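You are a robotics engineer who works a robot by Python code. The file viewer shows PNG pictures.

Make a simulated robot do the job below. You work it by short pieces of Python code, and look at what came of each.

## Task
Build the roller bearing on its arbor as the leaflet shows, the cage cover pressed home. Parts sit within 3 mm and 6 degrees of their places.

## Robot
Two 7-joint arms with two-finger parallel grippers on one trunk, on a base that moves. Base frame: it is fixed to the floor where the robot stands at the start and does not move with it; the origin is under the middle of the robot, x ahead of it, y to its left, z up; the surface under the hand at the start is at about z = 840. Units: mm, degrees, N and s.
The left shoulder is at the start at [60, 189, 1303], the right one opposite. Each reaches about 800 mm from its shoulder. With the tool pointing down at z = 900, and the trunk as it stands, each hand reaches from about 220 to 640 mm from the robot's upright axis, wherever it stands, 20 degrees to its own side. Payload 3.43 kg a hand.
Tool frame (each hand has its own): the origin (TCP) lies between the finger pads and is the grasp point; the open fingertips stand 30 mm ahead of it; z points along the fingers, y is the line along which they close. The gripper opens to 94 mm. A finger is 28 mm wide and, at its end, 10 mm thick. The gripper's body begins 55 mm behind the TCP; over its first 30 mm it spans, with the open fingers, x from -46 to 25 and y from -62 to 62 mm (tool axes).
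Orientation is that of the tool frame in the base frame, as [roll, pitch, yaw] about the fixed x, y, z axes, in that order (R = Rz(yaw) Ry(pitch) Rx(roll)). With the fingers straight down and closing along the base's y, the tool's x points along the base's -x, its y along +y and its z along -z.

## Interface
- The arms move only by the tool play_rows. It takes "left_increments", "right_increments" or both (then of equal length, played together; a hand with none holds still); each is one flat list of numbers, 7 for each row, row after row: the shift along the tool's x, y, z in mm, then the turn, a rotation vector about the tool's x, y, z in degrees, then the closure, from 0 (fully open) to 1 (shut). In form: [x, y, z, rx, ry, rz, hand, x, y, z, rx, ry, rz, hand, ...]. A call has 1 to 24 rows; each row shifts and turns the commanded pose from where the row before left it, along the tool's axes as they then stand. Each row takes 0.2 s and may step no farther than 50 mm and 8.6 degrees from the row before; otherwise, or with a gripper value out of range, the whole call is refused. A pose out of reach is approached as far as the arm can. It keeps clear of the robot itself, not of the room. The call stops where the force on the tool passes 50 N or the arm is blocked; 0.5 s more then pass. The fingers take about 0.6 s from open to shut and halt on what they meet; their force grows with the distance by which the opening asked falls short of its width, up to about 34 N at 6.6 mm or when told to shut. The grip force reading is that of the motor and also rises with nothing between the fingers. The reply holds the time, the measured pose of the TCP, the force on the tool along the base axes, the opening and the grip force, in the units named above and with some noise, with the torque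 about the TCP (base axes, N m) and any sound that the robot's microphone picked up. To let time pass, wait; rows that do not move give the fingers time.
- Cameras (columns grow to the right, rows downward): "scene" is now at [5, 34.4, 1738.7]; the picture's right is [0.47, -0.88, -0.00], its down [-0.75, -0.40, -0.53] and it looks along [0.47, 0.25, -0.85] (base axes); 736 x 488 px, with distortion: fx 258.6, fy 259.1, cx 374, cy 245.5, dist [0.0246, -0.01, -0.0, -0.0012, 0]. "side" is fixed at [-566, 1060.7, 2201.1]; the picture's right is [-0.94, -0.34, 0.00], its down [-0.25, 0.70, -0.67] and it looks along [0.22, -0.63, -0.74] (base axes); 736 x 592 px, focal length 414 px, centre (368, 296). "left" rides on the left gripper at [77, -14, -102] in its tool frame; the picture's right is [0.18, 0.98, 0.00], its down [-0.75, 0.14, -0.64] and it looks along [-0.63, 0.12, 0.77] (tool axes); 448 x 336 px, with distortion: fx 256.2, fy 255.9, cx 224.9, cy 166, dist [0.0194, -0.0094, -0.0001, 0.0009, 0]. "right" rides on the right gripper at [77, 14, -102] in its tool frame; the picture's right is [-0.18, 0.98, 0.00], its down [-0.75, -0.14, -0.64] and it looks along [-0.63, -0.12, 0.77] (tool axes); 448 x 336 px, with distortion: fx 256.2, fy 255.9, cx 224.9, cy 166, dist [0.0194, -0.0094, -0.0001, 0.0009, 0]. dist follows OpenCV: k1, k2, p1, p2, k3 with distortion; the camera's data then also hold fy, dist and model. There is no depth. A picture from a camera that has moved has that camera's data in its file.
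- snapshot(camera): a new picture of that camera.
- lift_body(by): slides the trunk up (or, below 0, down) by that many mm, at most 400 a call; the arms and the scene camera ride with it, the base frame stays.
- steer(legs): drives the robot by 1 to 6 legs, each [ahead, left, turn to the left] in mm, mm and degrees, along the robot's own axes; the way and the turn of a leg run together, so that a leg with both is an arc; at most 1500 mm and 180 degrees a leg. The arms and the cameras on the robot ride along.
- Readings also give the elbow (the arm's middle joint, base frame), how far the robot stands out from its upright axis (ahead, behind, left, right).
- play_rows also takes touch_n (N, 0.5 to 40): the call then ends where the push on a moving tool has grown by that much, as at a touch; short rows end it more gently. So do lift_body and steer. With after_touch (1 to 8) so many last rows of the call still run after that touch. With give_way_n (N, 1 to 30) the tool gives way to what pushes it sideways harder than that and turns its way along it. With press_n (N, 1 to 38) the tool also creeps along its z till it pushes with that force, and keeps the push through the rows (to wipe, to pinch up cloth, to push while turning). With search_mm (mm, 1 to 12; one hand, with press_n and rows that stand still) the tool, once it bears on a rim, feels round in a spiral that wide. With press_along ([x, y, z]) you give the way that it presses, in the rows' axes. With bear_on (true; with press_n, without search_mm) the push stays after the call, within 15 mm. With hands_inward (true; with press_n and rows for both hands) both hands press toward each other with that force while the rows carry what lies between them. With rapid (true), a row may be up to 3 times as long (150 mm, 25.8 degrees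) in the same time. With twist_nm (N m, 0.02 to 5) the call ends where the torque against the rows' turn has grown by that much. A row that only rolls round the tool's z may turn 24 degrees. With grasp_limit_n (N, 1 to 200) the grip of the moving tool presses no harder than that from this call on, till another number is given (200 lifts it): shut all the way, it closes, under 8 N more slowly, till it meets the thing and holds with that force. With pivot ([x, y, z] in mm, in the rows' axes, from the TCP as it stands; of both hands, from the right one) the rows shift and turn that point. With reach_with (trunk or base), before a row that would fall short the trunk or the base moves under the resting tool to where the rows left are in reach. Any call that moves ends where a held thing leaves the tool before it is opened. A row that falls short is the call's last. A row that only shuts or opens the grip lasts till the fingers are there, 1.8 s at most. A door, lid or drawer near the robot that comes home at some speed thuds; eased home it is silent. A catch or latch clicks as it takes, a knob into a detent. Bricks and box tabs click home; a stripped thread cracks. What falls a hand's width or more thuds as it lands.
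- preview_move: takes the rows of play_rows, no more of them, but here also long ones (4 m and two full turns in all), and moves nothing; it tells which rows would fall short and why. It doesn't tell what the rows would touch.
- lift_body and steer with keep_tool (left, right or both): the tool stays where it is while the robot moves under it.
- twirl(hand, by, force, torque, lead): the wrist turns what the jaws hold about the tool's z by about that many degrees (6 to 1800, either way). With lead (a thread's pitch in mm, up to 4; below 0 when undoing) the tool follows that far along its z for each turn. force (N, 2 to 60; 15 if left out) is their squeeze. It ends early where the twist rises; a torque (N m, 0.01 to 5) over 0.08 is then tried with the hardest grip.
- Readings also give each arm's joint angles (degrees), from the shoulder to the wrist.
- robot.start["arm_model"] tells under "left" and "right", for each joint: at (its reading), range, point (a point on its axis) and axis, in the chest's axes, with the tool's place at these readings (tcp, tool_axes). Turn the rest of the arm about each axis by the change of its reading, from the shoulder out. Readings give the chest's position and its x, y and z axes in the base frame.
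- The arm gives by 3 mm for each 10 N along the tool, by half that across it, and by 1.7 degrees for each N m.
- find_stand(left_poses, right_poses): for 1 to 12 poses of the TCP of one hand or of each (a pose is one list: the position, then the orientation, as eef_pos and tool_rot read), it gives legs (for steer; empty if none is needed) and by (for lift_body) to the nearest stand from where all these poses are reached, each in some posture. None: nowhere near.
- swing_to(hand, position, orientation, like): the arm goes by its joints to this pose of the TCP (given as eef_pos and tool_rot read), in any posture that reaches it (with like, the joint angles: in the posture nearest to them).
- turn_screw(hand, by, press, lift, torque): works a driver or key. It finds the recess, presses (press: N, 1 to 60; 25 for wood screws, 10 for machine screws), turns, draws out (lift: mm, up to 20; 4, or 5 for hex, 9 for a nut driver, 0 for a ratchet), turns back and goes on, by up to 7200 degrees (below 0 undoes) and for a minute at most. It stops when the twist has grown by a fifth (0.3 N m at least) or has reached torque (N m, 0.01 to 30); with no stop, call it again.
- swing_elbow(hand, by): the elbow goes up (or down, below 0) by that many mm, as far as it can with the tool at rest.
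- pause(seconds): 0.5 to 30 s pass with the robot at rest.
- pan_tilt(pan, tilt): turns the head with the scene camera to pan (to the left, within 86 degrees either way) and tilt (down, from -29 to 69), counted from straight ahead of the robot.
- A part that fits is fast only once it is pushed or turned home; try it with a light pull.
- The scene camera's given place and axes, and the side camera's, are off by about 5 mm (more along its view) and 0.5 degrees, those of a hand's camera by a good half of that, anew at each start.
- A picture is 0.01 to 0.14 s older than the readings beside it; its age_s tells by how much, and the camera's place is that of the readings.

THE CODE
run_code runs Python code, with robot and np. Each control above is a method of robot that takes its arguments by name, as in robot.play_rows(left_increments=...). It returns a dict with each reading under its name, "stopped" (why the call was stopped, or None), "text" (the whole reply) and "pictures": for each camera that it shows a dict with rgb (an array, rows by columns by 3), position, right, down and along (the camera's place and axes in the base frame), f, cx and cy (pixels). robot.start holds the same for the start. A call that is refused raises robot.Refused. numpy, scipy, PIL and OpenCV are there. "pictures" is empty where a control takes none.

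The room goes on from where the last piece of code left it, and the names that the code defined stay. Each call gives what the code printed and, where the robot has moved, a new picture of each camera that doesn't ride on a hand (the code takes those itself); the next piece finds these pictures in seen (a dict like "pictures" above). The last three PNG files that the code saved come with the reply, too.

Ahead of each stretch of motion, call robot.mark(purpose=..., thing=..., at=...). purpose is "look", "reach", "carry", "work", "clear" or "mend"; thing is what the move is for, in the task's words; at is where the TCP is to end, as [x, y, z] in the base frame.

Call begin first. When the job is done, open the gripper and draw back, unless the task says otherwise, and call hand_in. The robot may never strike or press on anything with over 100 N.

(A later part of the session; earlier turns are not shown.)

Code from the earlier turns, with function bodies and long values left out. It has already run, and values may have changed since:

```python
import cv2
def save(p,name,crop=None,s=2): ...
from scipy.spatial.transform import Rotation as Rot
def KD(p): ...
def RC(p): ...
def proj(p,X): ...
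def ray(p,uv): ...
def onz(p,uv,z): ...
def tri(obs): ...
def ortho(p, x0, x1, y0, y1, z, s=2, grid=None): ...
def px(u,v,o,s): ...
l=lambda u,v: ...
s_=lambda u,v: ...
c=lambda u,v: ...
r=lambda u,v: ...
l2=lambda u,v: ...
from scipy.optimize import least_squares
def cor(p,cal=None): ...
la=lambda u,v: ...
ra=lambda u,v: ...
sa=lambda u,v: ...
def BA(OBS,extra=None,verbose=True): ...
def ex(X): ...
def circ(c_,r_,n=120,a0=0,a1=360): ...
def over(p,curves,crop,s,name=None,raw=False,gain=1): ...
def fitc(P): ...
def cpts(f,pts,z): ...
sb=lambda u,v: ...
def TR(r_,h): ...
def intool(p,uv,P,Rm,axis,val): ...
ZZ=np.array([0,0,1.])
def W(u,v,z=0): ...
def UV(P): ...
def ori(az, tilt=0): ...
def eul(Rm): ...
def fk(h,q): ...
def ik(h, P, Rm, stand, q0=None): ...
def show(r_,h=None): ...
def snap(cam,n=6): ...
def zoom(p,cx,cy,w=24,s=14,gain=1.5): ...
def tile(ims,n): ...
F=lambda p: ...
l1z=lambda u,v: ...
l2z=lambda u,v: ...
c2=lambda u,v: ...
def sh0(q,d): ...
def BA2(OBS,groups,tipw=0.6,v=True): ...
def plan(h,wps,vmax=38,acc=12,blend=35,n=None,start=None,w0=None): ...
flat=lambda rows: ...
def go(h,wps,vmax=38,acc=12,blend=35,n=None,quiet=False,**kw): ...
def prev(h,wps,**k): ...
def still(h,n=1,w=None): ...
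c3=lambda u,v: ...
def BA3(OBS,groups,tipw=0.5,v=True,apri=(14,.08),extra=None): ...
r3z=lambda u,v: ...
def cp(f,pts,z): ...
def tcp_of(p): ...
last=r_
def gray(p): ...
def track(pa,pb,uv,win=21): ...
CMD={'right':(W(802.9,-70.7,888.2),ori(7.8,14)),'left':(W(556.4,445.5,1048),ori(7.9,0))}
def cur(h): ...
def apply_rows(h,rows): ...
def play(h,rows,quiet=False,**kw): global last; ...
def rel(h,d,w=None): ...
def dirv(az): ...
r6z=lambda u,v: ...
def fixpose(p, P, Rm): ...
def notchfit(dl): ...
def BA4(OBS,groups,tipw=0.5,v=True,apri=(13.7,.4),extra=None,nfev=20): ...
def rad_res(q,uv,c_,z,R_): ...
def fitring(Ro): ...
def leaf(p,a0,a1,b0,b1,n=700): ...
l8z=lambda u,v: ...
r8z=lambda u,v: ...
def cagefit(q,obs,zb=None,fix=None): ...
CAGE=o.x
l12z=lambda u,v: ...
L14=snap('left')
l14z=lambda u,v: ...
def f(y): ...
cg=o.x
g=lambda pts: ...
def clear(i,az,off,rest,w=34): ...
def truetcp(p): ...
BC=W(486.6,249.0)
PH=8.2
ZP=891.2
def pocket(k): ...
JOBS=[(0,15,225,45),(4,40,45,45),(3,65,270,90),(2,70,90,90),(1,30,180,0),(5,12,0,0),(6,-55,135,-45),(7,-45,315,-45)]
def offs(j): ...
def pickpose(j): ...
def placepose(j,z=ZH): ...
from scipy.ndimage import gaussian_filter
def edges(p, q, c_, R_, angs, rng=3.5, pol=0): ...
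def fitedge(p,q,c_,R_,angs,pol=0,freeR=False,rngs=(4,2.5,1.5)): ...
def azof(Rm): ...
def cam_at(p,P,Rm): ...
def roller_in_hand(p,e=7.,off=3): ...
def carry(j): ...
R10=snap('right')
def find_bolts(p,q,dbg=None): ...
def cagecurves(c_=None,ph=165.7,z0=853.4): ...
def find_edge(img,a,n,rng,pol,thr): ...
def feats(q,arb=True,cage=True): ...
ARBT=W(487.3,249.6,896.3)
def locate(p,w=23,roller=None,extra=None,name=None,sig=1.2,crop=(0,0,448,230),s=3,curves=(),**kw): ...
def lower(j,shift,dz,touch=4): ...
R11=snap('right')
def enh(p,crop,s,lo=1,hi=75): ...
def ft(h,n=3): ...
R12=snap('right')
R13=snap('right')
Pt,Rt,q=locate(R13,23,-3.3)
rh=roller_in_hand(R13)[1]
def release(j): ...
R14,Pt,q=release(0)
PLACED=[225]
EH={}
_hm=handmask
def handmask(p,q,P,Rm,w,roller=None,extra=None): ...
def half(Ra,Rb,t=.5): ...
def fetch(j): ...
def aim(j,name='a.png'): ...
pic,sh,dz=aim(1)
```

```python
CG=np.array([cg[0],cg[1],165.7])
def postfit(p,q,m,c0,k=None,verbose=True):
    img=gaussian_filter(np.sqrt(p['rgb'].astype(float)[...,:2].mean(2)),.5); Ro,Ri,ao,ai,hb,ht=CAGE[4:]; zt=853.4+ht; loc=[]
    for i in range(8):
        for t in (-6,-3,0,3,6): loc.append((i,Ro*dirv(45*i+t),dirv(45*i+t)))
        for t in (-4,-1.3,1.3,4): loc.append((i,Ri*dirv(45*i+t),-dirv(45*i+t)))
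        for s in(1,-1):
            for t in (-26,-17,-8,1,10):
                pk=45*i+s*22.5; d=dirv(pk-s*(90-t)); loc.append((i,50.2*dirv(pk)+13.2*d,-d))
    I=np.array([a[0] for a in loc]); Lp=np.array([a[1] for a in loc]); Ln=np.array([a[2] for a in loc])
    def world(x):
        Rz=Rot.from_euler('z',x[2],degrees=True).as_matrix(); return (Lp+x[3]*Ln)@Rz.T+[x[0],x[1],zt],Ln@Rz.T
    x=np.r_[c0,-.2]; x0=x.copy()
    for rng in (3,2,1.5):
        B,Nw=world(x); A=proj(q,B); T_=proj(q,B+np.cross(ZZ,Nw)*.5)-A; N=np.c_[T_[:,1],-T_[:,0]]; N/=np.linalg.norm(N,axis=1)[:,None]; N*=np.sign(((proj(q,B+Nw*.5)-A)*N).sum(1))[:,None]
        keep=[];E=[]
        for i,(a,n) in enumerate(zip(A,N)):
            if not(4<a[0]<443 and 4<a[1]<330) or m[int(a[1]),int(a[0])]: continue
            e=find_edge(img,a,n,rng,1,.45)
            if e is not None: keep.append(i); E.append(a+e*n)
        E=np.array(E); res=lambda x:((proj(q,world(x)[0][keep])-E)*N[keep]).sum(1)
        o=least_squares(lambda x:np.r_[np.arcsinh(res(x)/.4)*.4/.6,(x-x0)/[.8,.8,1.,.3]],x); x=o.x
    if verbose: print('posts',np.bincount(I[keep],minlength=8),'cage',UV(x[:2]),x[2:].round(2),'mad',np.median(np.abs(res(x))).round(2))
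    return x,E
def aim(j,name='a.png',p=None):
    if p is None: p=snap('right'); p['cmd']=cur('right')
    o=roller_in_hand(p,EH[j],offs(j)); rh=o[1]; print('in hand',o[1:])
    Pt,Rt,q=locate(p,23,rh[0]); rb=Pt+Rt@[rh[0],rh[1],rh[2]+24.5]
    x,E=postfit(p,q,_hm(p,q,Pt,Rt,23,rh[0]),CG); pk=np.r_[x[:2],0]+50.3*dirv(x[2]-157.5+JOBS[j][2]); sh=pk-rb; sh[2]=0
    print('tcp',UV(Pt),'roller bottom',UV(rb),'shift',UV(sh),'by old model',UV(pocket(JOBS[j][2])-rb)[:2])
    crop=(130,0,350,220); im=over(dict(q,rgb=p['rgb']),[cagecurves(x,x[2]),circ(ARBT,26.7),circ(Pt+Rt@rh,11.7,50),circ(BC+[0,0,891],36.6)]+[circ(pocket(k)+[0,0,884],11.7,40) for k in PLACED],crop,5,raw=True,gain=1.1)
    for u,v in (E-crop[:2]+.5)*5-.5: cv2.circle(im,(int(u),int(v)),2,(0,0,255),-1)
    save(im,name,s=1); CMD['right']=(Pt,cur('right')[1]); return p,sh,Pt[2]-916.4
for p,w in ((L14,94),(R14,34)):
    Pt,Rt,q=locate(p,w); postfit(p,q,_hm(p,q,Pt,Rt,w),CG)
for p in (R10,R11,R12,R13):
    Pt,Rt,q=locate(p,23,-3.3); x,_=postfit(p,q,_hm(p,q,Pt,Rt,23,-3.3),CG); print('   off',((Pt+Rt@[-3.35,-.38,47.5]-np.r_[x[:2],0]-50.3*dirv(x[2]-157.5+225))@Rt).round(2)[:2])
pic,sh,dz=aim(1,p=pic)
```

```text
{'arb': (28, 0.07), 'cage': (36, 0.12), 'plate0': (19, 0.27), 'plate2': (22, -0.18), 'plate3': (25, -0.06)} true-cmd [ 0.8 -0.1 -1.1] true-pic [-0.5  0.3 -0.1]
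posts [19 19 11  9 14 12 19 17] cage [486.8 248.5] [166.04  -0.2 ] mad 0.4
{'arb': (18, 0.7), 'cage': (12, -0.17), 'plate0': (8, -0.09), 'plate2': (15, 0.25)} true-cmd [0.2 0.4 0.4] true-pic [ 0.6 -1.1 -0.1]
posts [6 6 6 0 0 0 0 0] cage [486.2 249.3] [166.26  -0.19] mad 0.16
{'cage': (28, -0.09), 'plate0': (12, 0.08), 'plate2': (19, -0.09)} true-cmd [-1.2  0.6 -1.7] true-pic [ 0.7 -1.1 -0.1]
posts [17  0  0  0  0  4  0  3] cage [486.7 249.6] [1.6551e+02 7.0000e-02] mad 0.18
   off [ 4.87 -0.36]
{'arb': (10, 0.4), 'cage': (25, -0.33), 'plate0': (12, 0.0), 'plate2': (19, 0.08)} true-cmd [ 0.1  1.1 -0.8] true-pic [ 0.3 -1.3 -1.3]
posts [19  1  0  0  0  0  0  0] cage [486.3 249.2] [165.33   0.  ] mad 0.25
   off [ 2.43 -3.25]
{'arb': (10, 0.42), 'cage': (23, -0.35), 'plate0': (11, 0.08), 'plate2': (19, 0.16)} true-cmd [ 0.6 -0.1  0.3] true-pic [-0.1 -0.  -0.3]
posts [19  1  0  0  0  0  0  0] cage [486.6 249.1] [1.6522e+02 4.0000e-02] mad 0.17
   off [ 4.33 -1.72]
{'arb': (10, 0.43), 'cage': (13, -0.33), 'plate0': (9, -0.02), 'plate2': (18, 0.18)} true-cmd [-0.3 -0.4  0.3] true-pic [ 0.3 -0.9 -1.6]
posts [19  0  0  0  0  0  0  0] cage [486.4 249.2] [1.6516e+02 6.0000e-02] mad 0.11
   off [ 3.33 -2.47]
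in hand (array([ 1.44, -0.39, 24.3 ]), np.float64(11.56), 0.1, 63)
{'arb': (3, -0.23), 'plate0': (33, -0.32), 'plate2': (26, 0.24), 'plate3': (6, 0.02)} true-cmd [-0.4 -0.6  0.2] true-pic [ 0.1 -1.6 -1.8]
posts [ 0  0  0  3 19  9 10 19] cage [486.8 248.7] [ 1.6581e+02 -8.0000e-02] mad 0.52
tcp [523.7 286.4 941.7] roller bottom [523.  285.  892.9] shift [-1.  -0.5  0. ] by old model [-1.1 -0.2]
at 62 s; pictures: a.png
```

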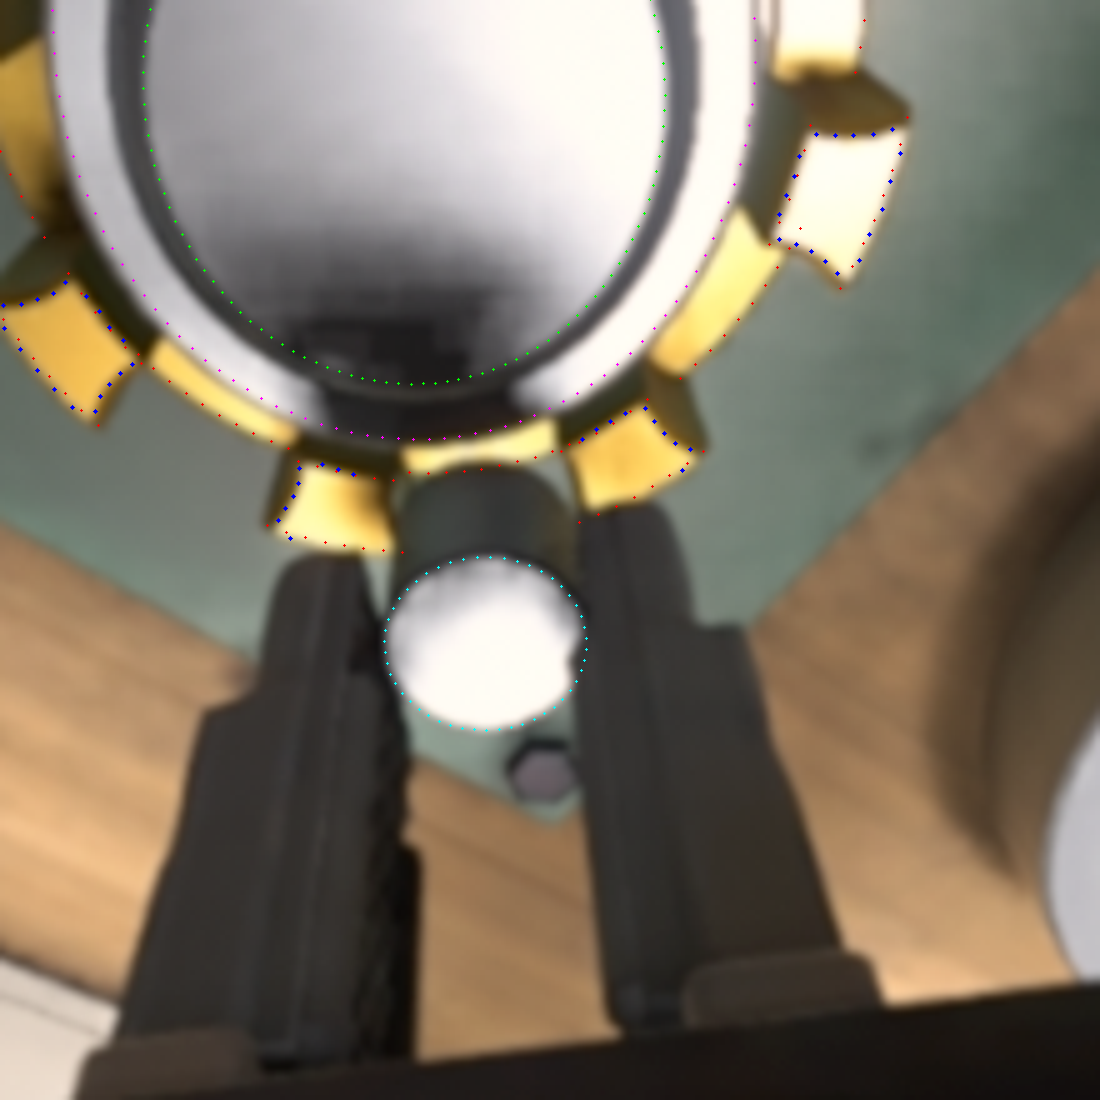

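```python
def setin(j,sh,dz,touch=6):
    r_=lower(j,sh,dz,touch)
    if r_['stopped']:
        p=snap('right'); p['cmd']=cur('right'); o=roller_in_hand(p,EH[j],offs(j)); Pt,Rt,q=locate(p,23,o[1][0]); print('STOPPED at',UV(Pt),o[1:]); CMD['right']=(Pt,ori(PH+JOBS[j][3]))
        save(over(dict(q,rgb=p['rgb']),[cagecurves(),circ(Pt+Rt@o[1],11.7,50)],(130,0,350,220),5,raw=True,gain=1.3),'a.png',s=1); return False
    PLACED.append(JOBS[j][2]); p,Pt,q=release(j); CMD['right']=(Pt,cur('right')[1])
    o=fitedge(p,q,pocket(JOBS[j][2])+[0,0,884],11.7,PH+JOBS[j][3]+np.arange(0,360,5),1,True); print('tcp',UV(Pt),'seated top',UV(o[0]),np.round(o[1:],2),'pocket',UV(pocket(JOBS[j][2]))[:2]); return True
ok=setin(1,W(-1.0,-.4),dz)
```

```text
stopped: None | t 63.4
right uvz [522.4 286.6 916.6] xyz [478.7, 354.9, 916.6] [179.9, 0.1, -126.8] F [0.5, 1.2, -0.6] T [0.07, -0.05, 0.01] w 22.9 g 34.3 [-36.7, 38.6, 17.8, 102.3, -0.4, 21.0, -8.3]
["right joints allow a turn about the tool's z of: [180.0, -160.0]", 'robot x, y, heading: [117.1, 264.4, 8.2]']
cmd [522.7 286.  916.4]
stopped: None | t 64.2
right uvz [522.  286.6 916.4] xyz [478.3, 354.8, 916.4] [179.9, 0.0, -126.8] F [0.36, 0.68, 0.18] T [0.0, 0.0, -0.01] w 33.8 g 0.0 [-36.6, 38.7, 17.8, 102.3, -0.3, 21.0, -8.4]
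["right joints allow a turn about the tool's z of: [180.0, -160.0]", 'robot x, y, heading: [117.1, 264.4, 8.2]']
cmd [522.7 286.  916.4]
{'arb': (5, -0.3), 'plate0': (33, -0.17), 'plate2': (29, 0.18), 'plate3': (5, 0.02)} true-cmd [ 1.   0.4 -1.2] true-pic [ 1.4 -0.3 -1.1]
tcp [523.7 286.4 915.2] seated top [522.8 284.8 884. ] [1.143e+01 6.000e-02 6.300e+01] pocket [522.  284.9]
at 64 s; pictures: scene, side, a.png
```

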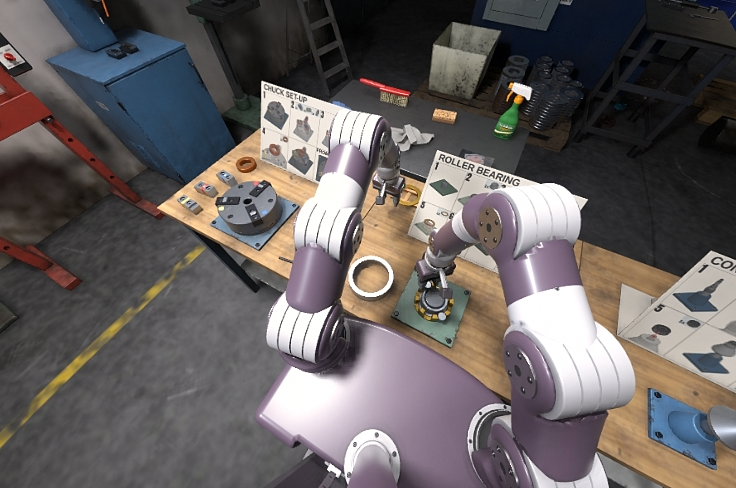

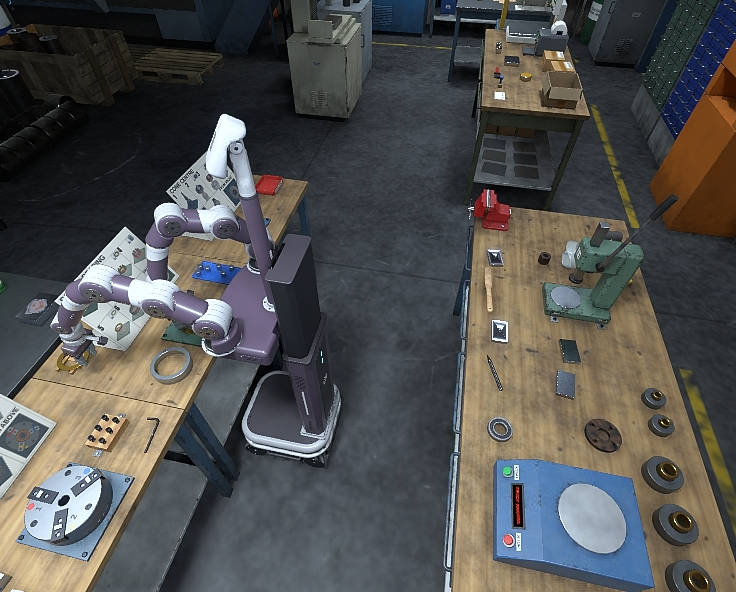

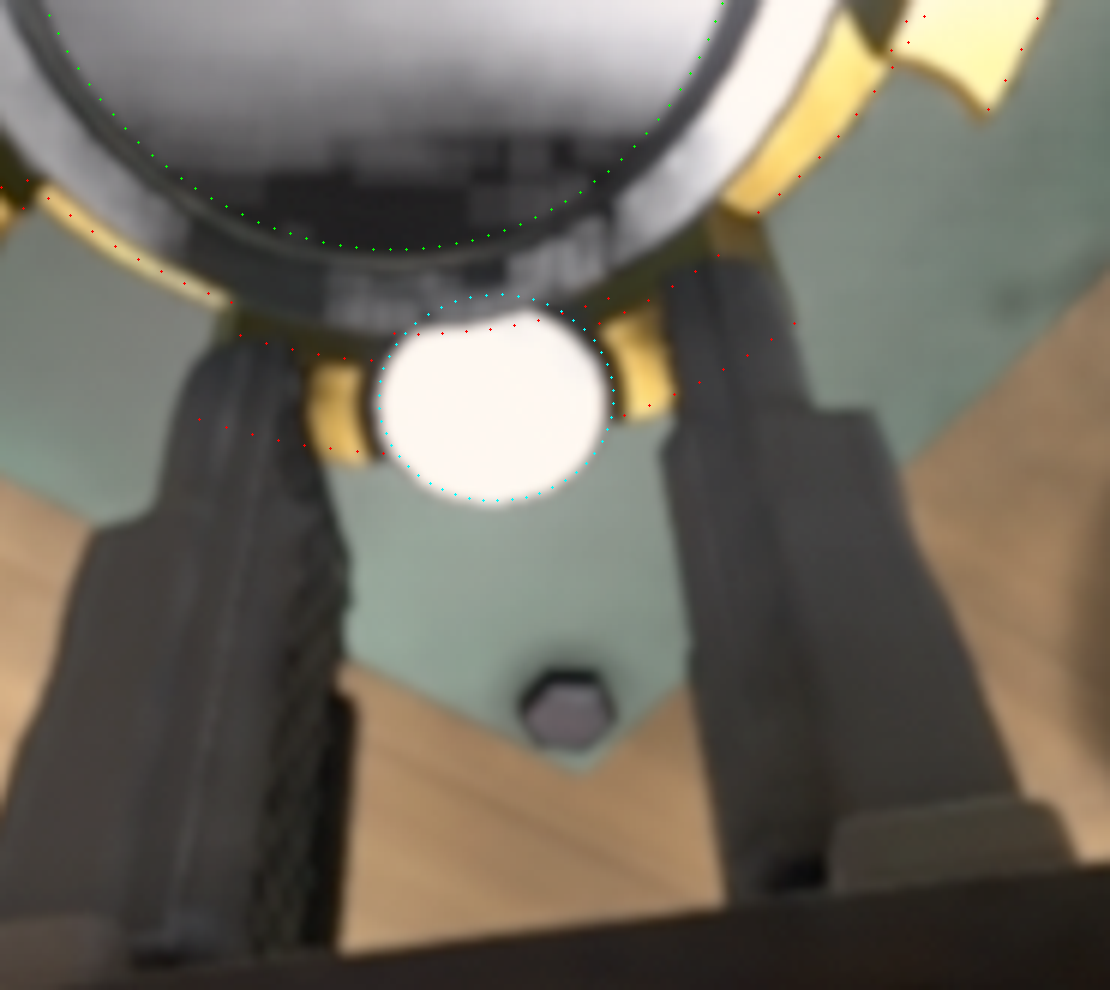

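```python
CMD['right']=(W(522.8,286.4,916.1),cur('right')[1])
fetch(2); carry(2); pic,sh,dz=aim(2)
```

```text
before closing (array([-4.16,  0.95, 24.35]), np.float64(11.4), 0.04, 63) e 5.6 F [0.1, -0.2, -0.4]
stopped: None | t 69.2
right uvz [528.  -80.1 892.8] xyz [534.0, -7.7, 892.8] [-179.8, 0.0, -107.4] F [-0.14, -0.1, 0.34] T [-0.02, -0.01, -0.01] w 22.9 g 34.3 [23.9, 37.3, 24.0, 107.3, 0.8, 11.1, -89.4]
["right joints allow a turn about the tool's z of: [260.0, -80.0]", 'robot x, y, heading: [117.1, 264.4, 8.2]']
cmd [527.6 -78.3 891.2]
stopped: None | t 72.7
right uvz [487.9 194.  941.3] xyz [457.1, 258.4, 941.3] [180.0, -0.1, -81.8] F [-0.4, 0.3, -1.1] T [-0.03, -0.01, -0.01] w 22.9 g 33.6 [-26.6, 24.8, 25.4, 117.3, -0.3, 12.5, -63.4]
["right joints allow a turn about the tool's z of: [230.0, -110.0]", 'robot x, y, heading: [117.1, 264.4, 8.2]']
cmd [487.  195.7 941.5]
in hand (array([-5.32, -0.7 , 24.35]), np.float64(10.93), 0.17, 42)
{'cage': (18, -0.03), 'plate0': (31, -0.02), 'plate1': (42, -0.12)} true-cmd [ 0.7 -0.2 -2. ] true-pic [ 0.6  0.5 -1.7]
posts [ 4 18  1  0  0  0  3  0] cage [486.5 249.9] [165.82  -0.  ] mad 0.17
tcp [487.7 195.5 939.5] roller bottom [488.3 200.7 890.7] shift [-1.3 -1.1  0. ] by old model [-1.3 -2. ]
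at 73 s; pictures: scene, side, a.png
```

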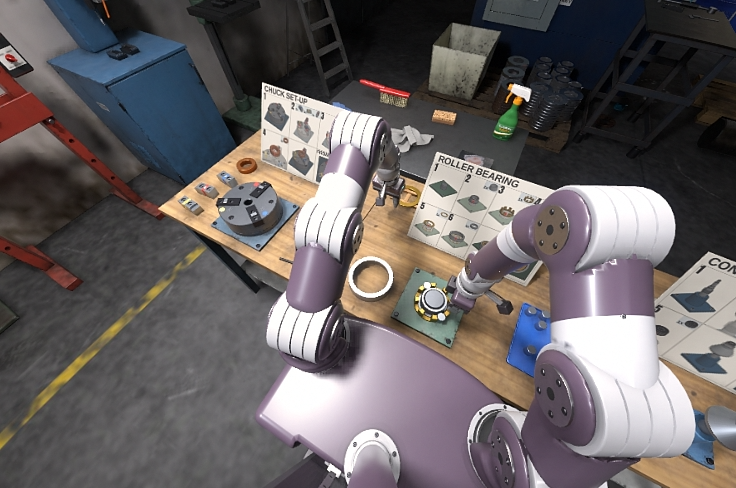

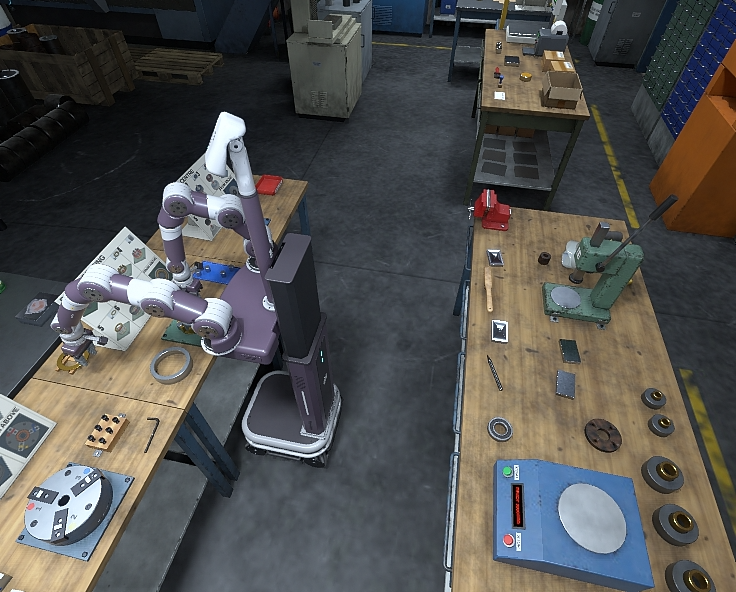

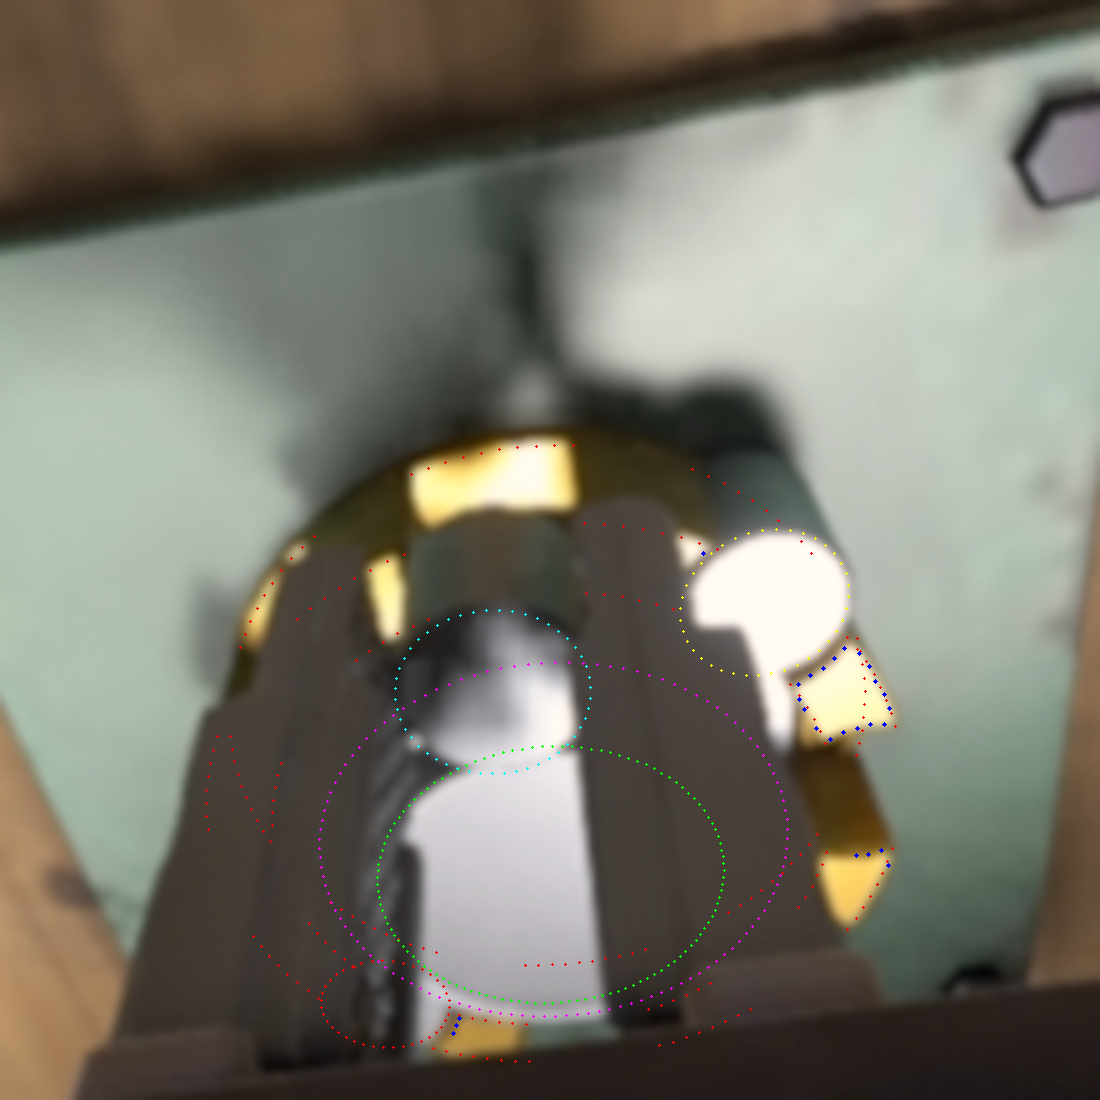

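```python
RH={2:np.array([-4.2,-.39,30-EH[2]])}
def aim(j,name='a.png',p=None):
    if p is None: p=snap('right'); p['cmd']=cur('right'); p['read']=np.array(last['right_eef_pos'])
    o=roller_in_hand(p,EH[j],offs(j)); rh=RH[j].copy(); print('in hand',o[1:],'at pick',rh)
    if o[3]<0.11 and abs(o[2]-11.55)<.25: rh[0]=.5*(rh[0]+o[1][0])
    Pm=(tcp_of(p)[0]+p['read']+p['cmd'][0])/3; p2=dict(p); p2['cmd']=((Pm-.65*tcp_of(p)[0])/.35,p['cmd'][1])
    Pt,Rt,q=locate(p2,23,rh[0],sig=np.array([1.2,1.2,.12])); rb=Pt+Rt@[rh[0],rh[1],rh[2]+24.5]
    x,E=postfit(p,q,_hm(p,q,Pt,Rt,23,rh[0]),CG); pk=np.r_[x[:2],0]+50.3*dirv(x[2]-157.5+JOBS[j][2]); sh=pk-rb; sh[2]=0
    print('mean',UV(Pm),'tcp',UV(Pt),'roller bottom',UV(rb),'shift',UV(sh),'by old model',UV(pocket(JOBS[j][2])-rb)[:2])
    crop=(130,0,350,220); im=over(dict(q,rgb=p['rgb']),[cagecurves(x,x[2]),circ(ARBT,26.7),circ(Pt+Rt@rh,11.7,50),circ(BC+[0,0,891],36.6),circ(rb,12,25,azof(Rt)+90,azof(Rt)+270)]+[circ(pocket(k)+[0,0,884],11.7,40) for k in PLACED],crop,5,raw=True,gain=1.3)
    for u,v in (E-crop[:2]+.5)*5-.5: cv2.circle(im,(int(u),int(v)),2,(0,0,255),-1)
    save(im,name,s=1); CMD['right']=(Pt,cur('right')[1]); return p,sh,Pt[2]-916.6
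pic['read']=np.array(last['right_eef_pos']); pic,sh,dz=aim(2,p=pic)
```

```text
in hand (array([-5.32, -0.7 , 24.35]), np.float64(10.93), 0.17, 42) at pick [-4.2        -0.39       24.35150261]
{'cage': (18, -0.02), 'plate0': (31, -0.76), 'plate1': (31, -1.25)} true-cmd [-0.4  0.1 -0.2] true-pic [ 0.3 -0.2 -0. ]
posts [ 5 18  1  0  0  0  5  0] cage [485.9 250.3] [1.6551e+02 2.0000e-02] mad 0.18
mean [487.3 194.9 941.4] tcp [487.4 194.8 941.3] roller bottom [487.7 198.9 892.4] shift [-1.6  1.1  0. ] by old model [-0.7 -0.2]
at 73 s; pictures: a.png
```

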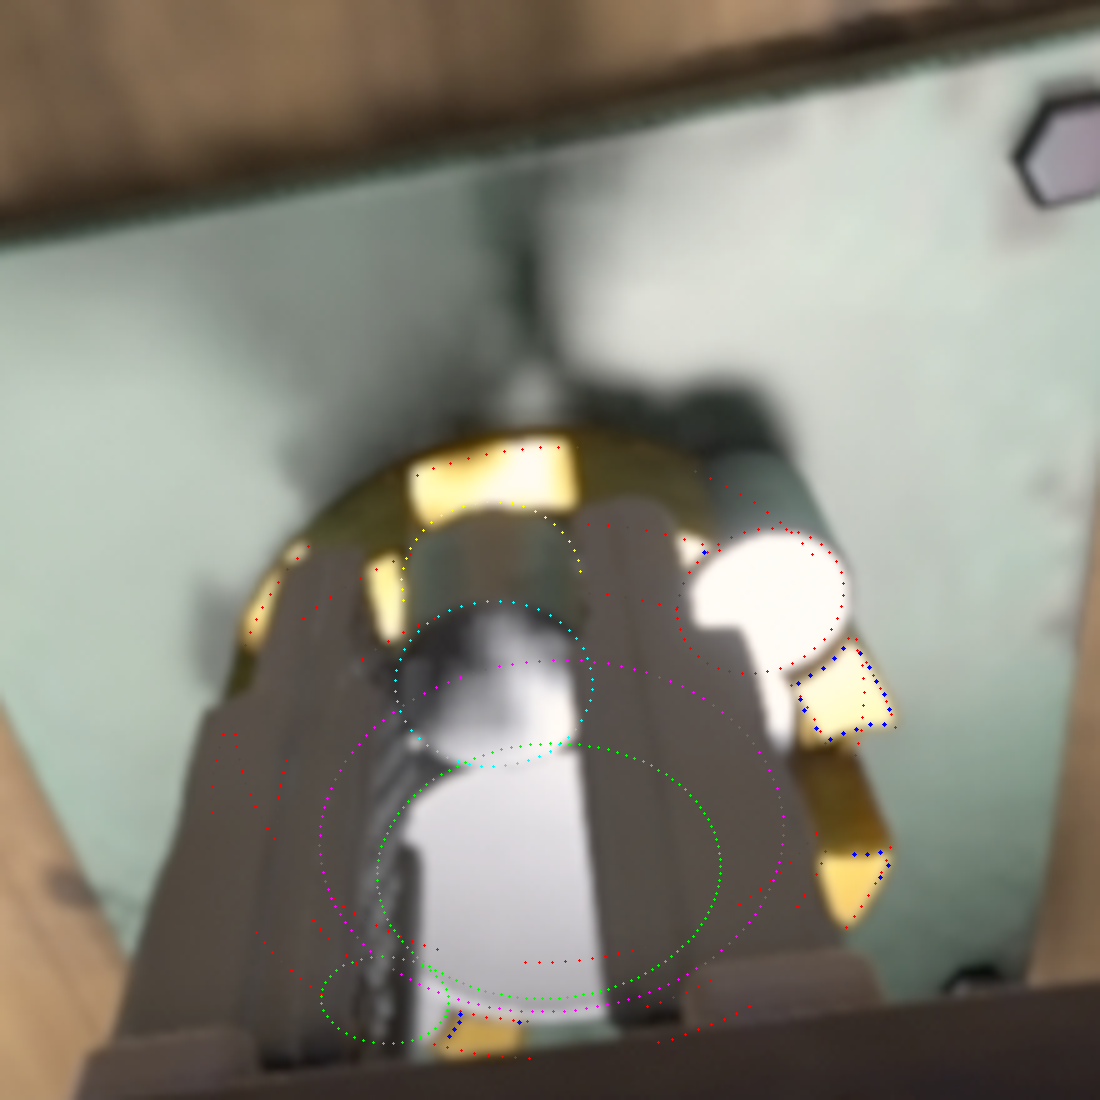

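```python
ok=setin(2,W(-1.2,.3),dz-.5)
```

```text
stopped: None | t 74.3
right uvz [486.5 195.7 918.7] xyz [455.4, 259.9, 918.7] [-179.9, -0.1, -81.8] F [2.2, -0.4, -0.4] T [-0.06, -0.05, -0.01] w 22.9 g 34.0 [-27.0, 28.2, 27.2, 115.4, -1.1, 9.1, -62.1]
["right joints allow a turn about the tool's z of: [230.0, -110.0]", 'robot x, y, heading: [117.1, 264.4, 8.2]']
cmd [486.2 195.1 917.1]
stopped: None | t 75.1
right uvz [487.  194.7 917.5] xyz [456.1, 259.0, 917.5] [-179.9, -0.2, -81.8] F [0.47, -0.08, -0.29] T [0.03, 0.01, 0.01] w 34.0 g 0.2 [-27.0, 28.4, 27.2, 115.3, -0.9, 9.1, -62.3]
["right joints allow a turn about the tool's z of: [230.0, -110.0]", 'robot x, y, heading: [117.1, 264.4, 8.2]']
cmd [486.2 195.1 917.1]
{'arb': (19, 0.13), 'cage': (5, -0.25), 'plate0': (27, 0.02), 'plate1': (36, -0.03)} true-cmd [ 0.5  1.6 -0.8] true-pic [ 1.   0.1 -1.8]
tcp [486.7 196.7 916.3] seated top [486.7 200.4 884. ] [11.53  0.07 70.  ] pocket [487.  198.7]
at 75 s; pictures: scene, side, a.png
```

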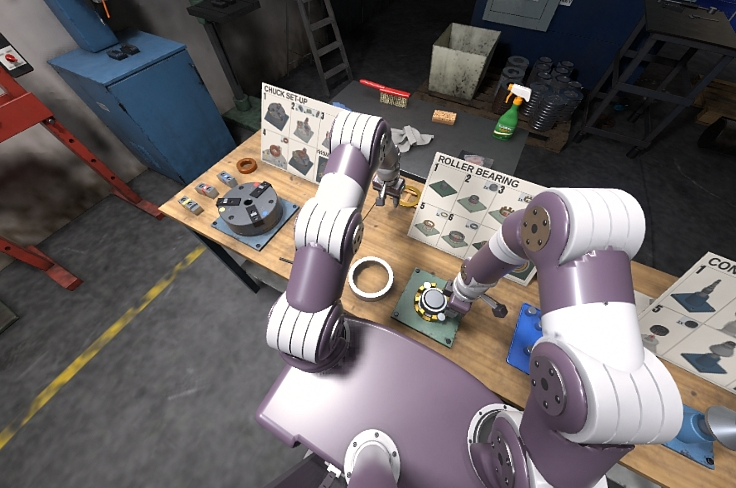

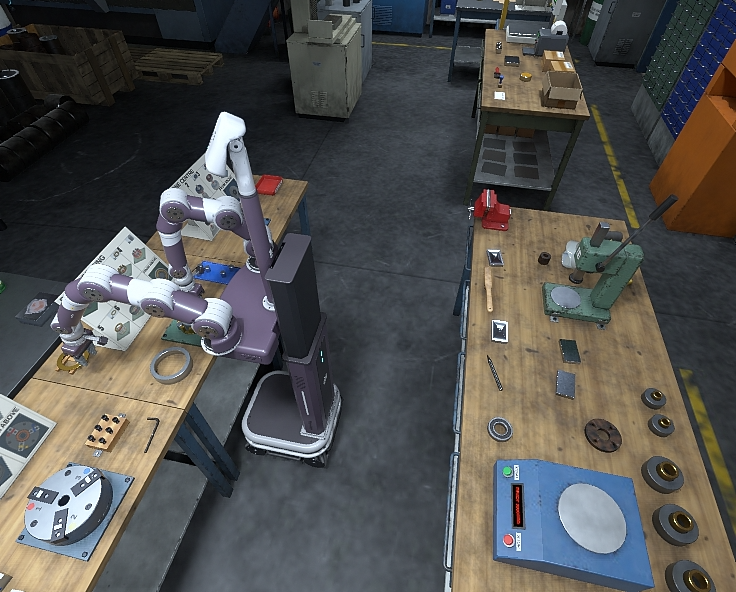

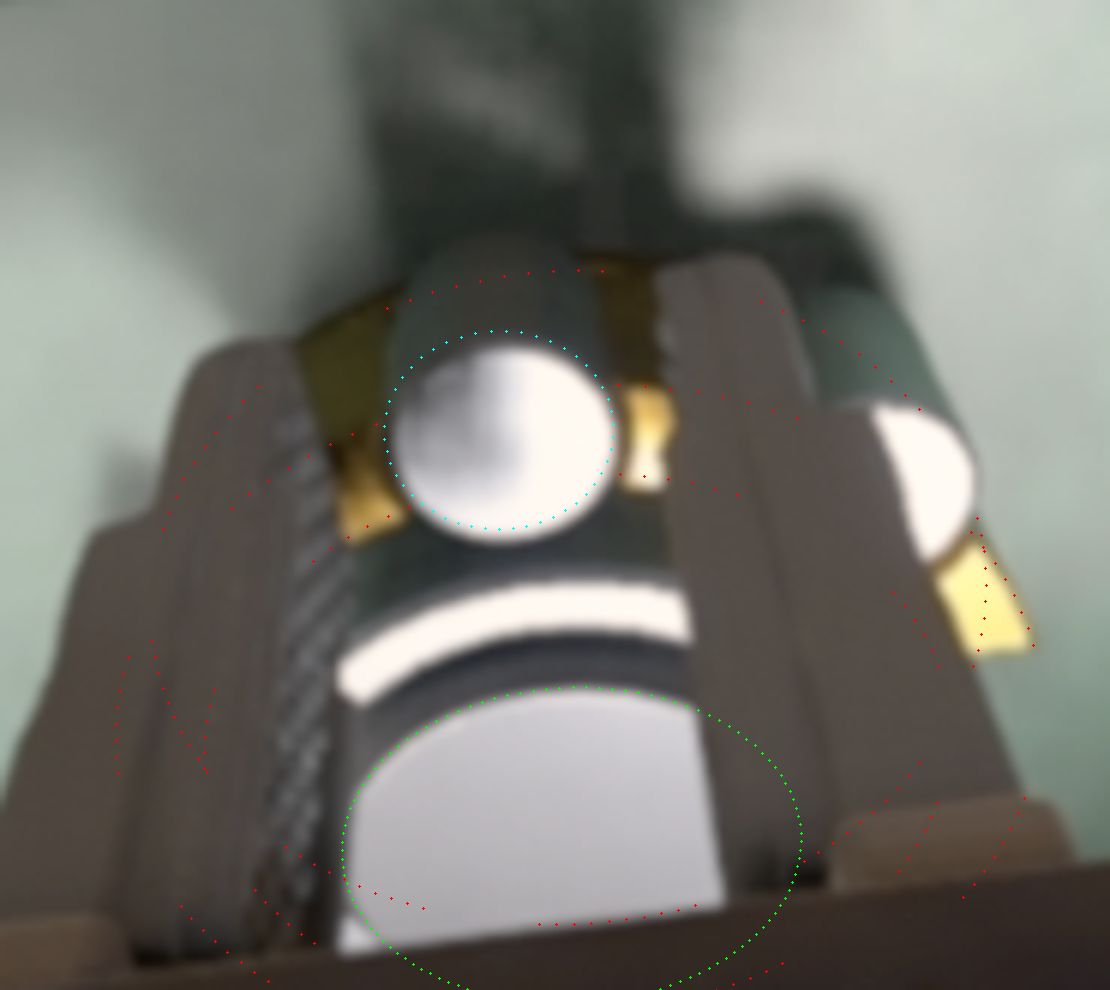

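```python
CMD['right']=(W(486.4,195.6,917.2),cur('right')[1]); ZP=890.5
def fetch(j):
    Pp,Rp=pickpose(j); P0,Rm=cur('right'); robot.mark(purpose='reach',thing='roller',at=list(Pp))
    mid=P0+(Pp-P0)*.5; mid[2]=948
    wps=[(np.r_[P0[:2],945],Rm,34),(mid,half(Rm,Rp),34),(Pp+[0,0,36],Rp,34),(Pp,Rp,34)]
    rows,_=plan('right',wps,vmax=40,acc=11,blend=40); pv=robot.preview_move(right_increments=flat(rows))['text']; assert 'every row' in pv,pv
    r_=play('right',rows,quiet=True); assert not r_['stopped'],r_['stopped']
    p=snap('right',4); p['cmd']=cur('right'); z=0.35*tcp_of(p)[0][2]+0.35*r_['right_eef_pos'][2]+0.3*ZP; EH[j]=868.2-(z-30)
    rh=roller_in_hand(p,EH[j],offs(j)); print('before closing',rh[1:],'e',round(EH[j],1),'F',r_['right_wrist_force']); globals()['PP']=p
    assert abs(rh[1][1])<3.5 and abs(rh[1][0]+offs(j))<3 and EH[j]>4.5
    r_=play('right',still('right',2,10),quiet=True); print('w',r_['right_width'],r_['right_finger_force']); assert 21<r_['right_width']<25
    p=snap('right',4); p['cmd']=cur('right'); z=0.4*z+0.25*tcp_of(p)[0][2]+0.25*r_['right_eef_pos'][2]+0.1*ZP; EH[j]=868.2-(z-30)
    rh=roller_in_hand(p,EH[j],offs(j)); print('closed',rh[1:]); RH[j]=np.array([rh[1][0],-.39,30-EH[j]])
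fetch(3); carry(3); pic,sh,dz=aim(3)
```

```text
before closing (array([ 4.200e+00, -2.000e-02,  2.287e+01]), np.float64(11.45), 0.12, 63) e 7.1 F [0.3, 0.3, -0.1]
w 23.0 33.7
closed (array([ 4.25, -0.16, 23.01]), np.float64(11.43), 0.06, 59)
stopped: None | t 83.4
right uvz [488.  299.7 942.6] xyz [442.8, 363.2, 942.6] [-179.8, 0.0, -82.1] F [-0.5, 0.5, -1.0] T [0.02, -0.01, -0.02] w 23.0 g 33.9 [-41.9, 31.1, 22.7, 104.4, -0.5, 21.5, -47.7]
["right joints allow a turn about the tool's z of: [220.0, -120.0]", 'robot x, y, heading: [117.1, 264.4, 8.2]']
cmd [486.2 302.3 941.5]
in hand (array([ 4.39, -1.79, 23.01]), np.float64(12.05), 0.11, 22) at pick [ 4.25       -0.39       23.00777208]
{'arb': (2, 0.05), 'plate0': (27, -0.73), 'plate1': (11, -1.26), 'plate2': (17, -0.05)} true-cmd [-0.7  2.8 -0.2] true-pic [ 0.5 -2.1 -0. ]
posts [16  0  0  0  5 14  8  8] cage [486.3 248.4] [165.45  -0.26] mad 0.19
mean [486.9 301.9 942. ] tcp [487.  301.5 941.9] roller bottom [487.6 297.1 894.4] shift [-1.4  1.5  0. ] by old model [-1.3  2.2]
at 83 s; pictures: scene, side, a.png
```

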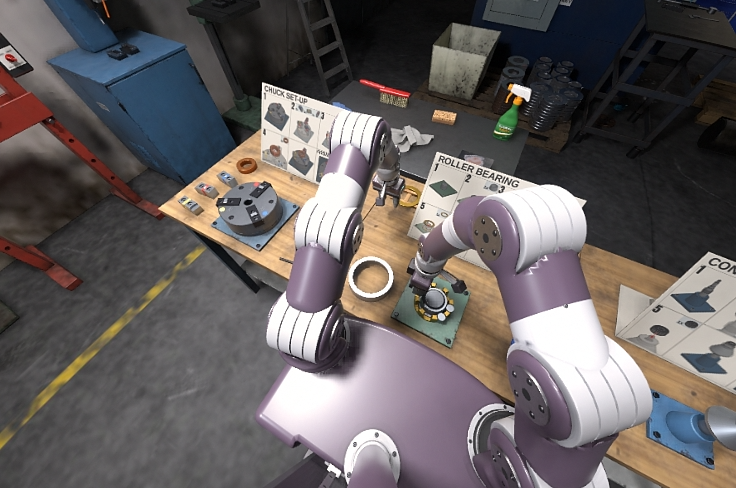

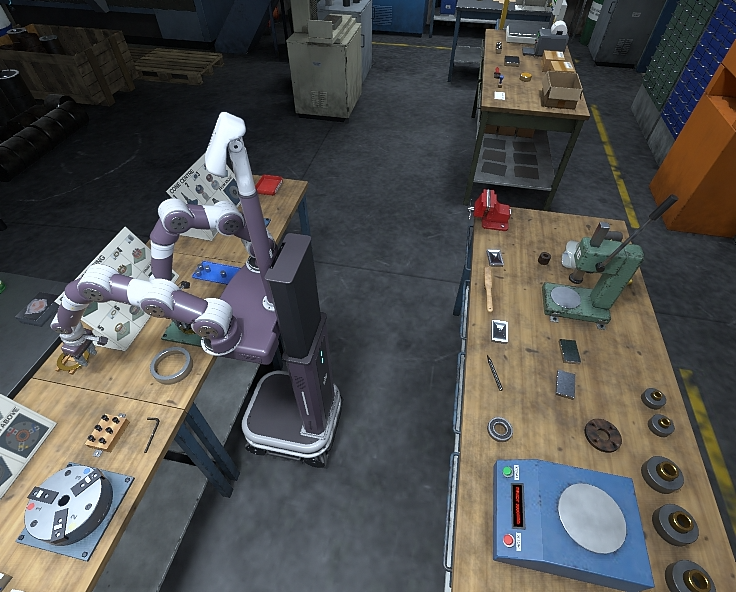

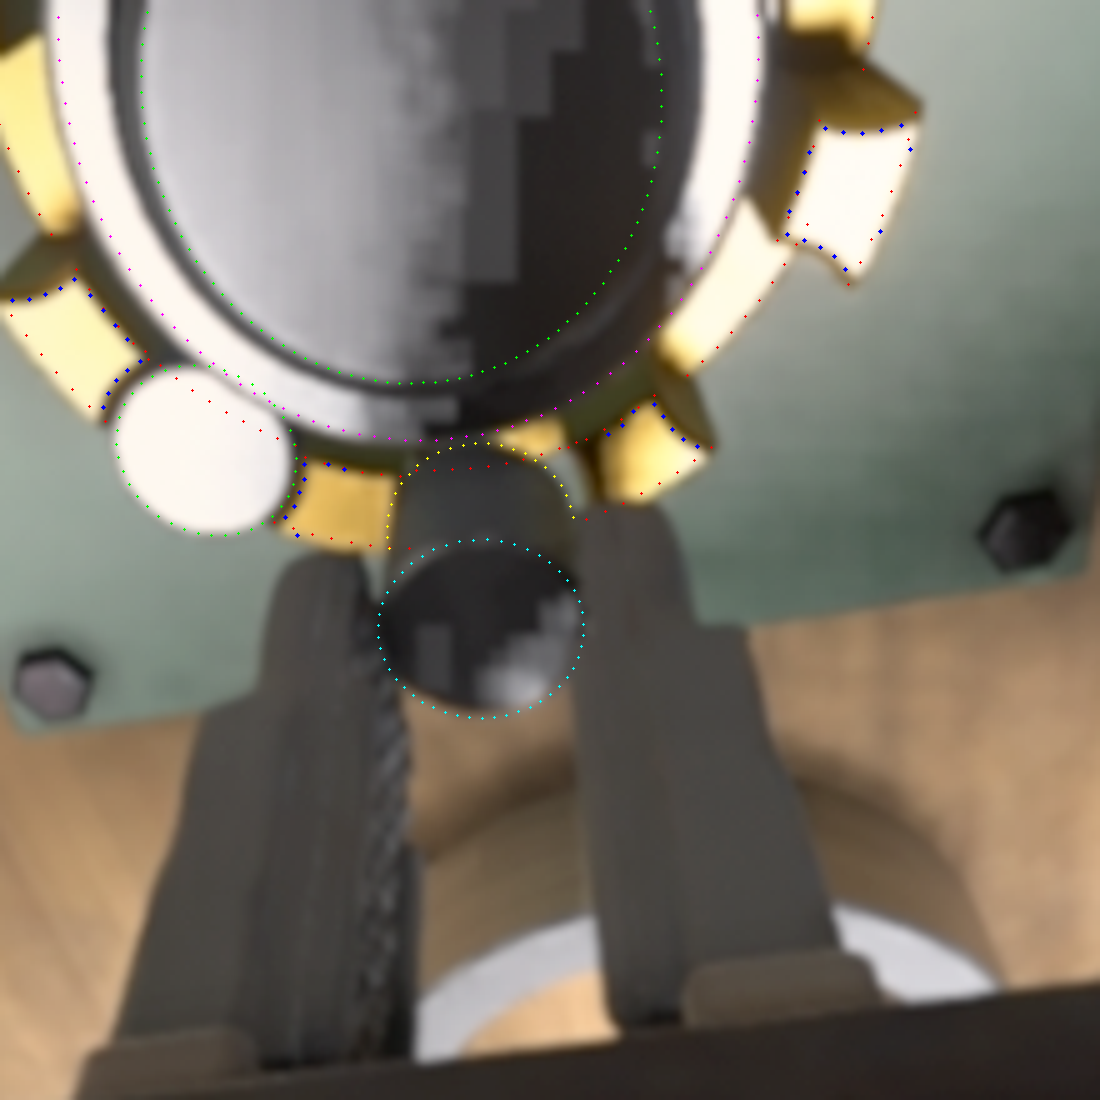

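```python
def setin(j,sh,dz,touch=6,name='b.png'):
    r_=lower(j,sh,dz,touch)
    if r_['stopped']:
        p=snap('right'); p['cmd']=cur('right'); Pt,Rt,q=locate(p,23,RH[j][0]); print('STOPPED at',UV(Pt),roller_in_hand(p,EH[j],offs(j))[1:]); CMD['right']=(Pt,ori(PH+JOBS[j][3]))
        save(over(dict(q,rgb=p['rgb']),[cagecurves(),circ(Pt+Rt@RH[j],11.7,50)],(130,0,350,220),5,raw=True,gain=1.3),name,s=1); return False
    return letgo(j,name)
def letgo(j,name='b.png'):
    PLACED.append(JOBS[j][2]); robot.mark(purpose='clear',thing='roller',at=list(cur('right')[0]))
    r_=play('right',still('right',2,34),quiet=True); p=snap('right'); p['cmd']=cur('right'); Pt,Rt,q=locate(p,34)
    save(over(dict(q,rgb=p['rgb']),[cagecurves(),circ(pocket(JOBS[j][2])+[0,0,884],11.6,40)],(145,55,330,220),4,raw=True,gain=1.3),name,s=1)
    o=fitedge(p,q,pocket(JOBS[j][2])+[0,0,884],11.6,PH+JOBS[j][3]+np.arange(0,360,5),0,True); d=UV(o[0]-pocket(JOBS[j][2]))[:2]; print('tcp',UV(Pt),'seated top off',d,np.round(o[1:],2))
    CMD['right']=((Pt+cur('right')[0]+r_['right_eef_pos'])/3,cur('right')[1]); return np.linalg.norm(d)<2.5
RPIT=50.1
ok=setin(3,W(-1.2,1.2),dz-.3)
if ok: fetch(4); carry(4); pic,sh,dz=aim(4)
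```

```text
stopped: None | t 85.1
right uvz [485.4 303.7 918.8] xyz [439.7, 366.8, 918.8] [-179.6, 0.1, -82.2] F [3.5, 0.4, 0.1] T [0.03, -0.11, 0.01] w 23.0 g 34.5 [-42.5, 34.2, 24.2, 102.9, -0.9, 18.2, -46.7]
["right joints allow a turn about the tool's z of: [220.0, -120.0]", 'robot x, y, heading: [117.1, 264.4, 8.2]']
cmd [485.8 302.7 916.9]
{'arb': (4, -0.0), 'plate0': (27, -0.09), 'plate1': (19, -0.11), 'plate2': (23, 0.09)} true-cmd [-1.1  1.6 -0.1] true-pic [ 1.2 -0.9 -2.4]
tcp [484.7 304.3 916.8] seated top off [-0.3  0.6] [11.15  0.08 60.  ]
before closing (array([-4.01,  0.22, 22.51]), np.float64(11.34), 0.09, 63) e 7.5 F [0.5, 0.0, -0.9]
w 22.9 33.9
closed (array([-4.16, -0.4 , 22.59]), np.float64(11.38), 0.05, 63)
stopped: None | t 93.6
right uvz [433.1 248.8 943.1] xyz [395.3, 305.3, 943.1] [-179.9, 0.2, -171.5] F [-0.5, 0.1, -1.2] T [-0.04, 0.0, -0.01] w 22.9 g 33.7 [-41.5, 20.1, 30.8, 117.4, -0.8, 11.6, 41.7]
["right joints allow a turn about the tool's z of: [130.0, -210.0]", 'robot x, y, heading: [117.1, 264.4, 8.2]']
cmd [433.5 248.6 941.5]
in hand (array([-4.39, -0.61, 22.59]), np.float64(11.19), 0.05, 63) at pick [-4.16       -0.39       22.59193059]
{'cage': (31, -0.15), 'plate2': (43, -0.17), 'plate3': (32, -0.19)} true-cmd [-0.1  2.1  0.4] true-pic [ 1.1 -0.5 -0.3]
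posts [ 0  0  0  0 10  0  5 15] cage [486.2 249.2] [ 1.653e+02 -1.600e-01] mad 0.18
mean [433.1 249.2 942.4] tcp [433.8 249.6 942.4] roller bottom [438.  249.1 895.3] shift [-2.   0.1  0. ] by old model [-1.5 -0.5]
at 94 s; pictures: scene, side, b.png, a.png
```

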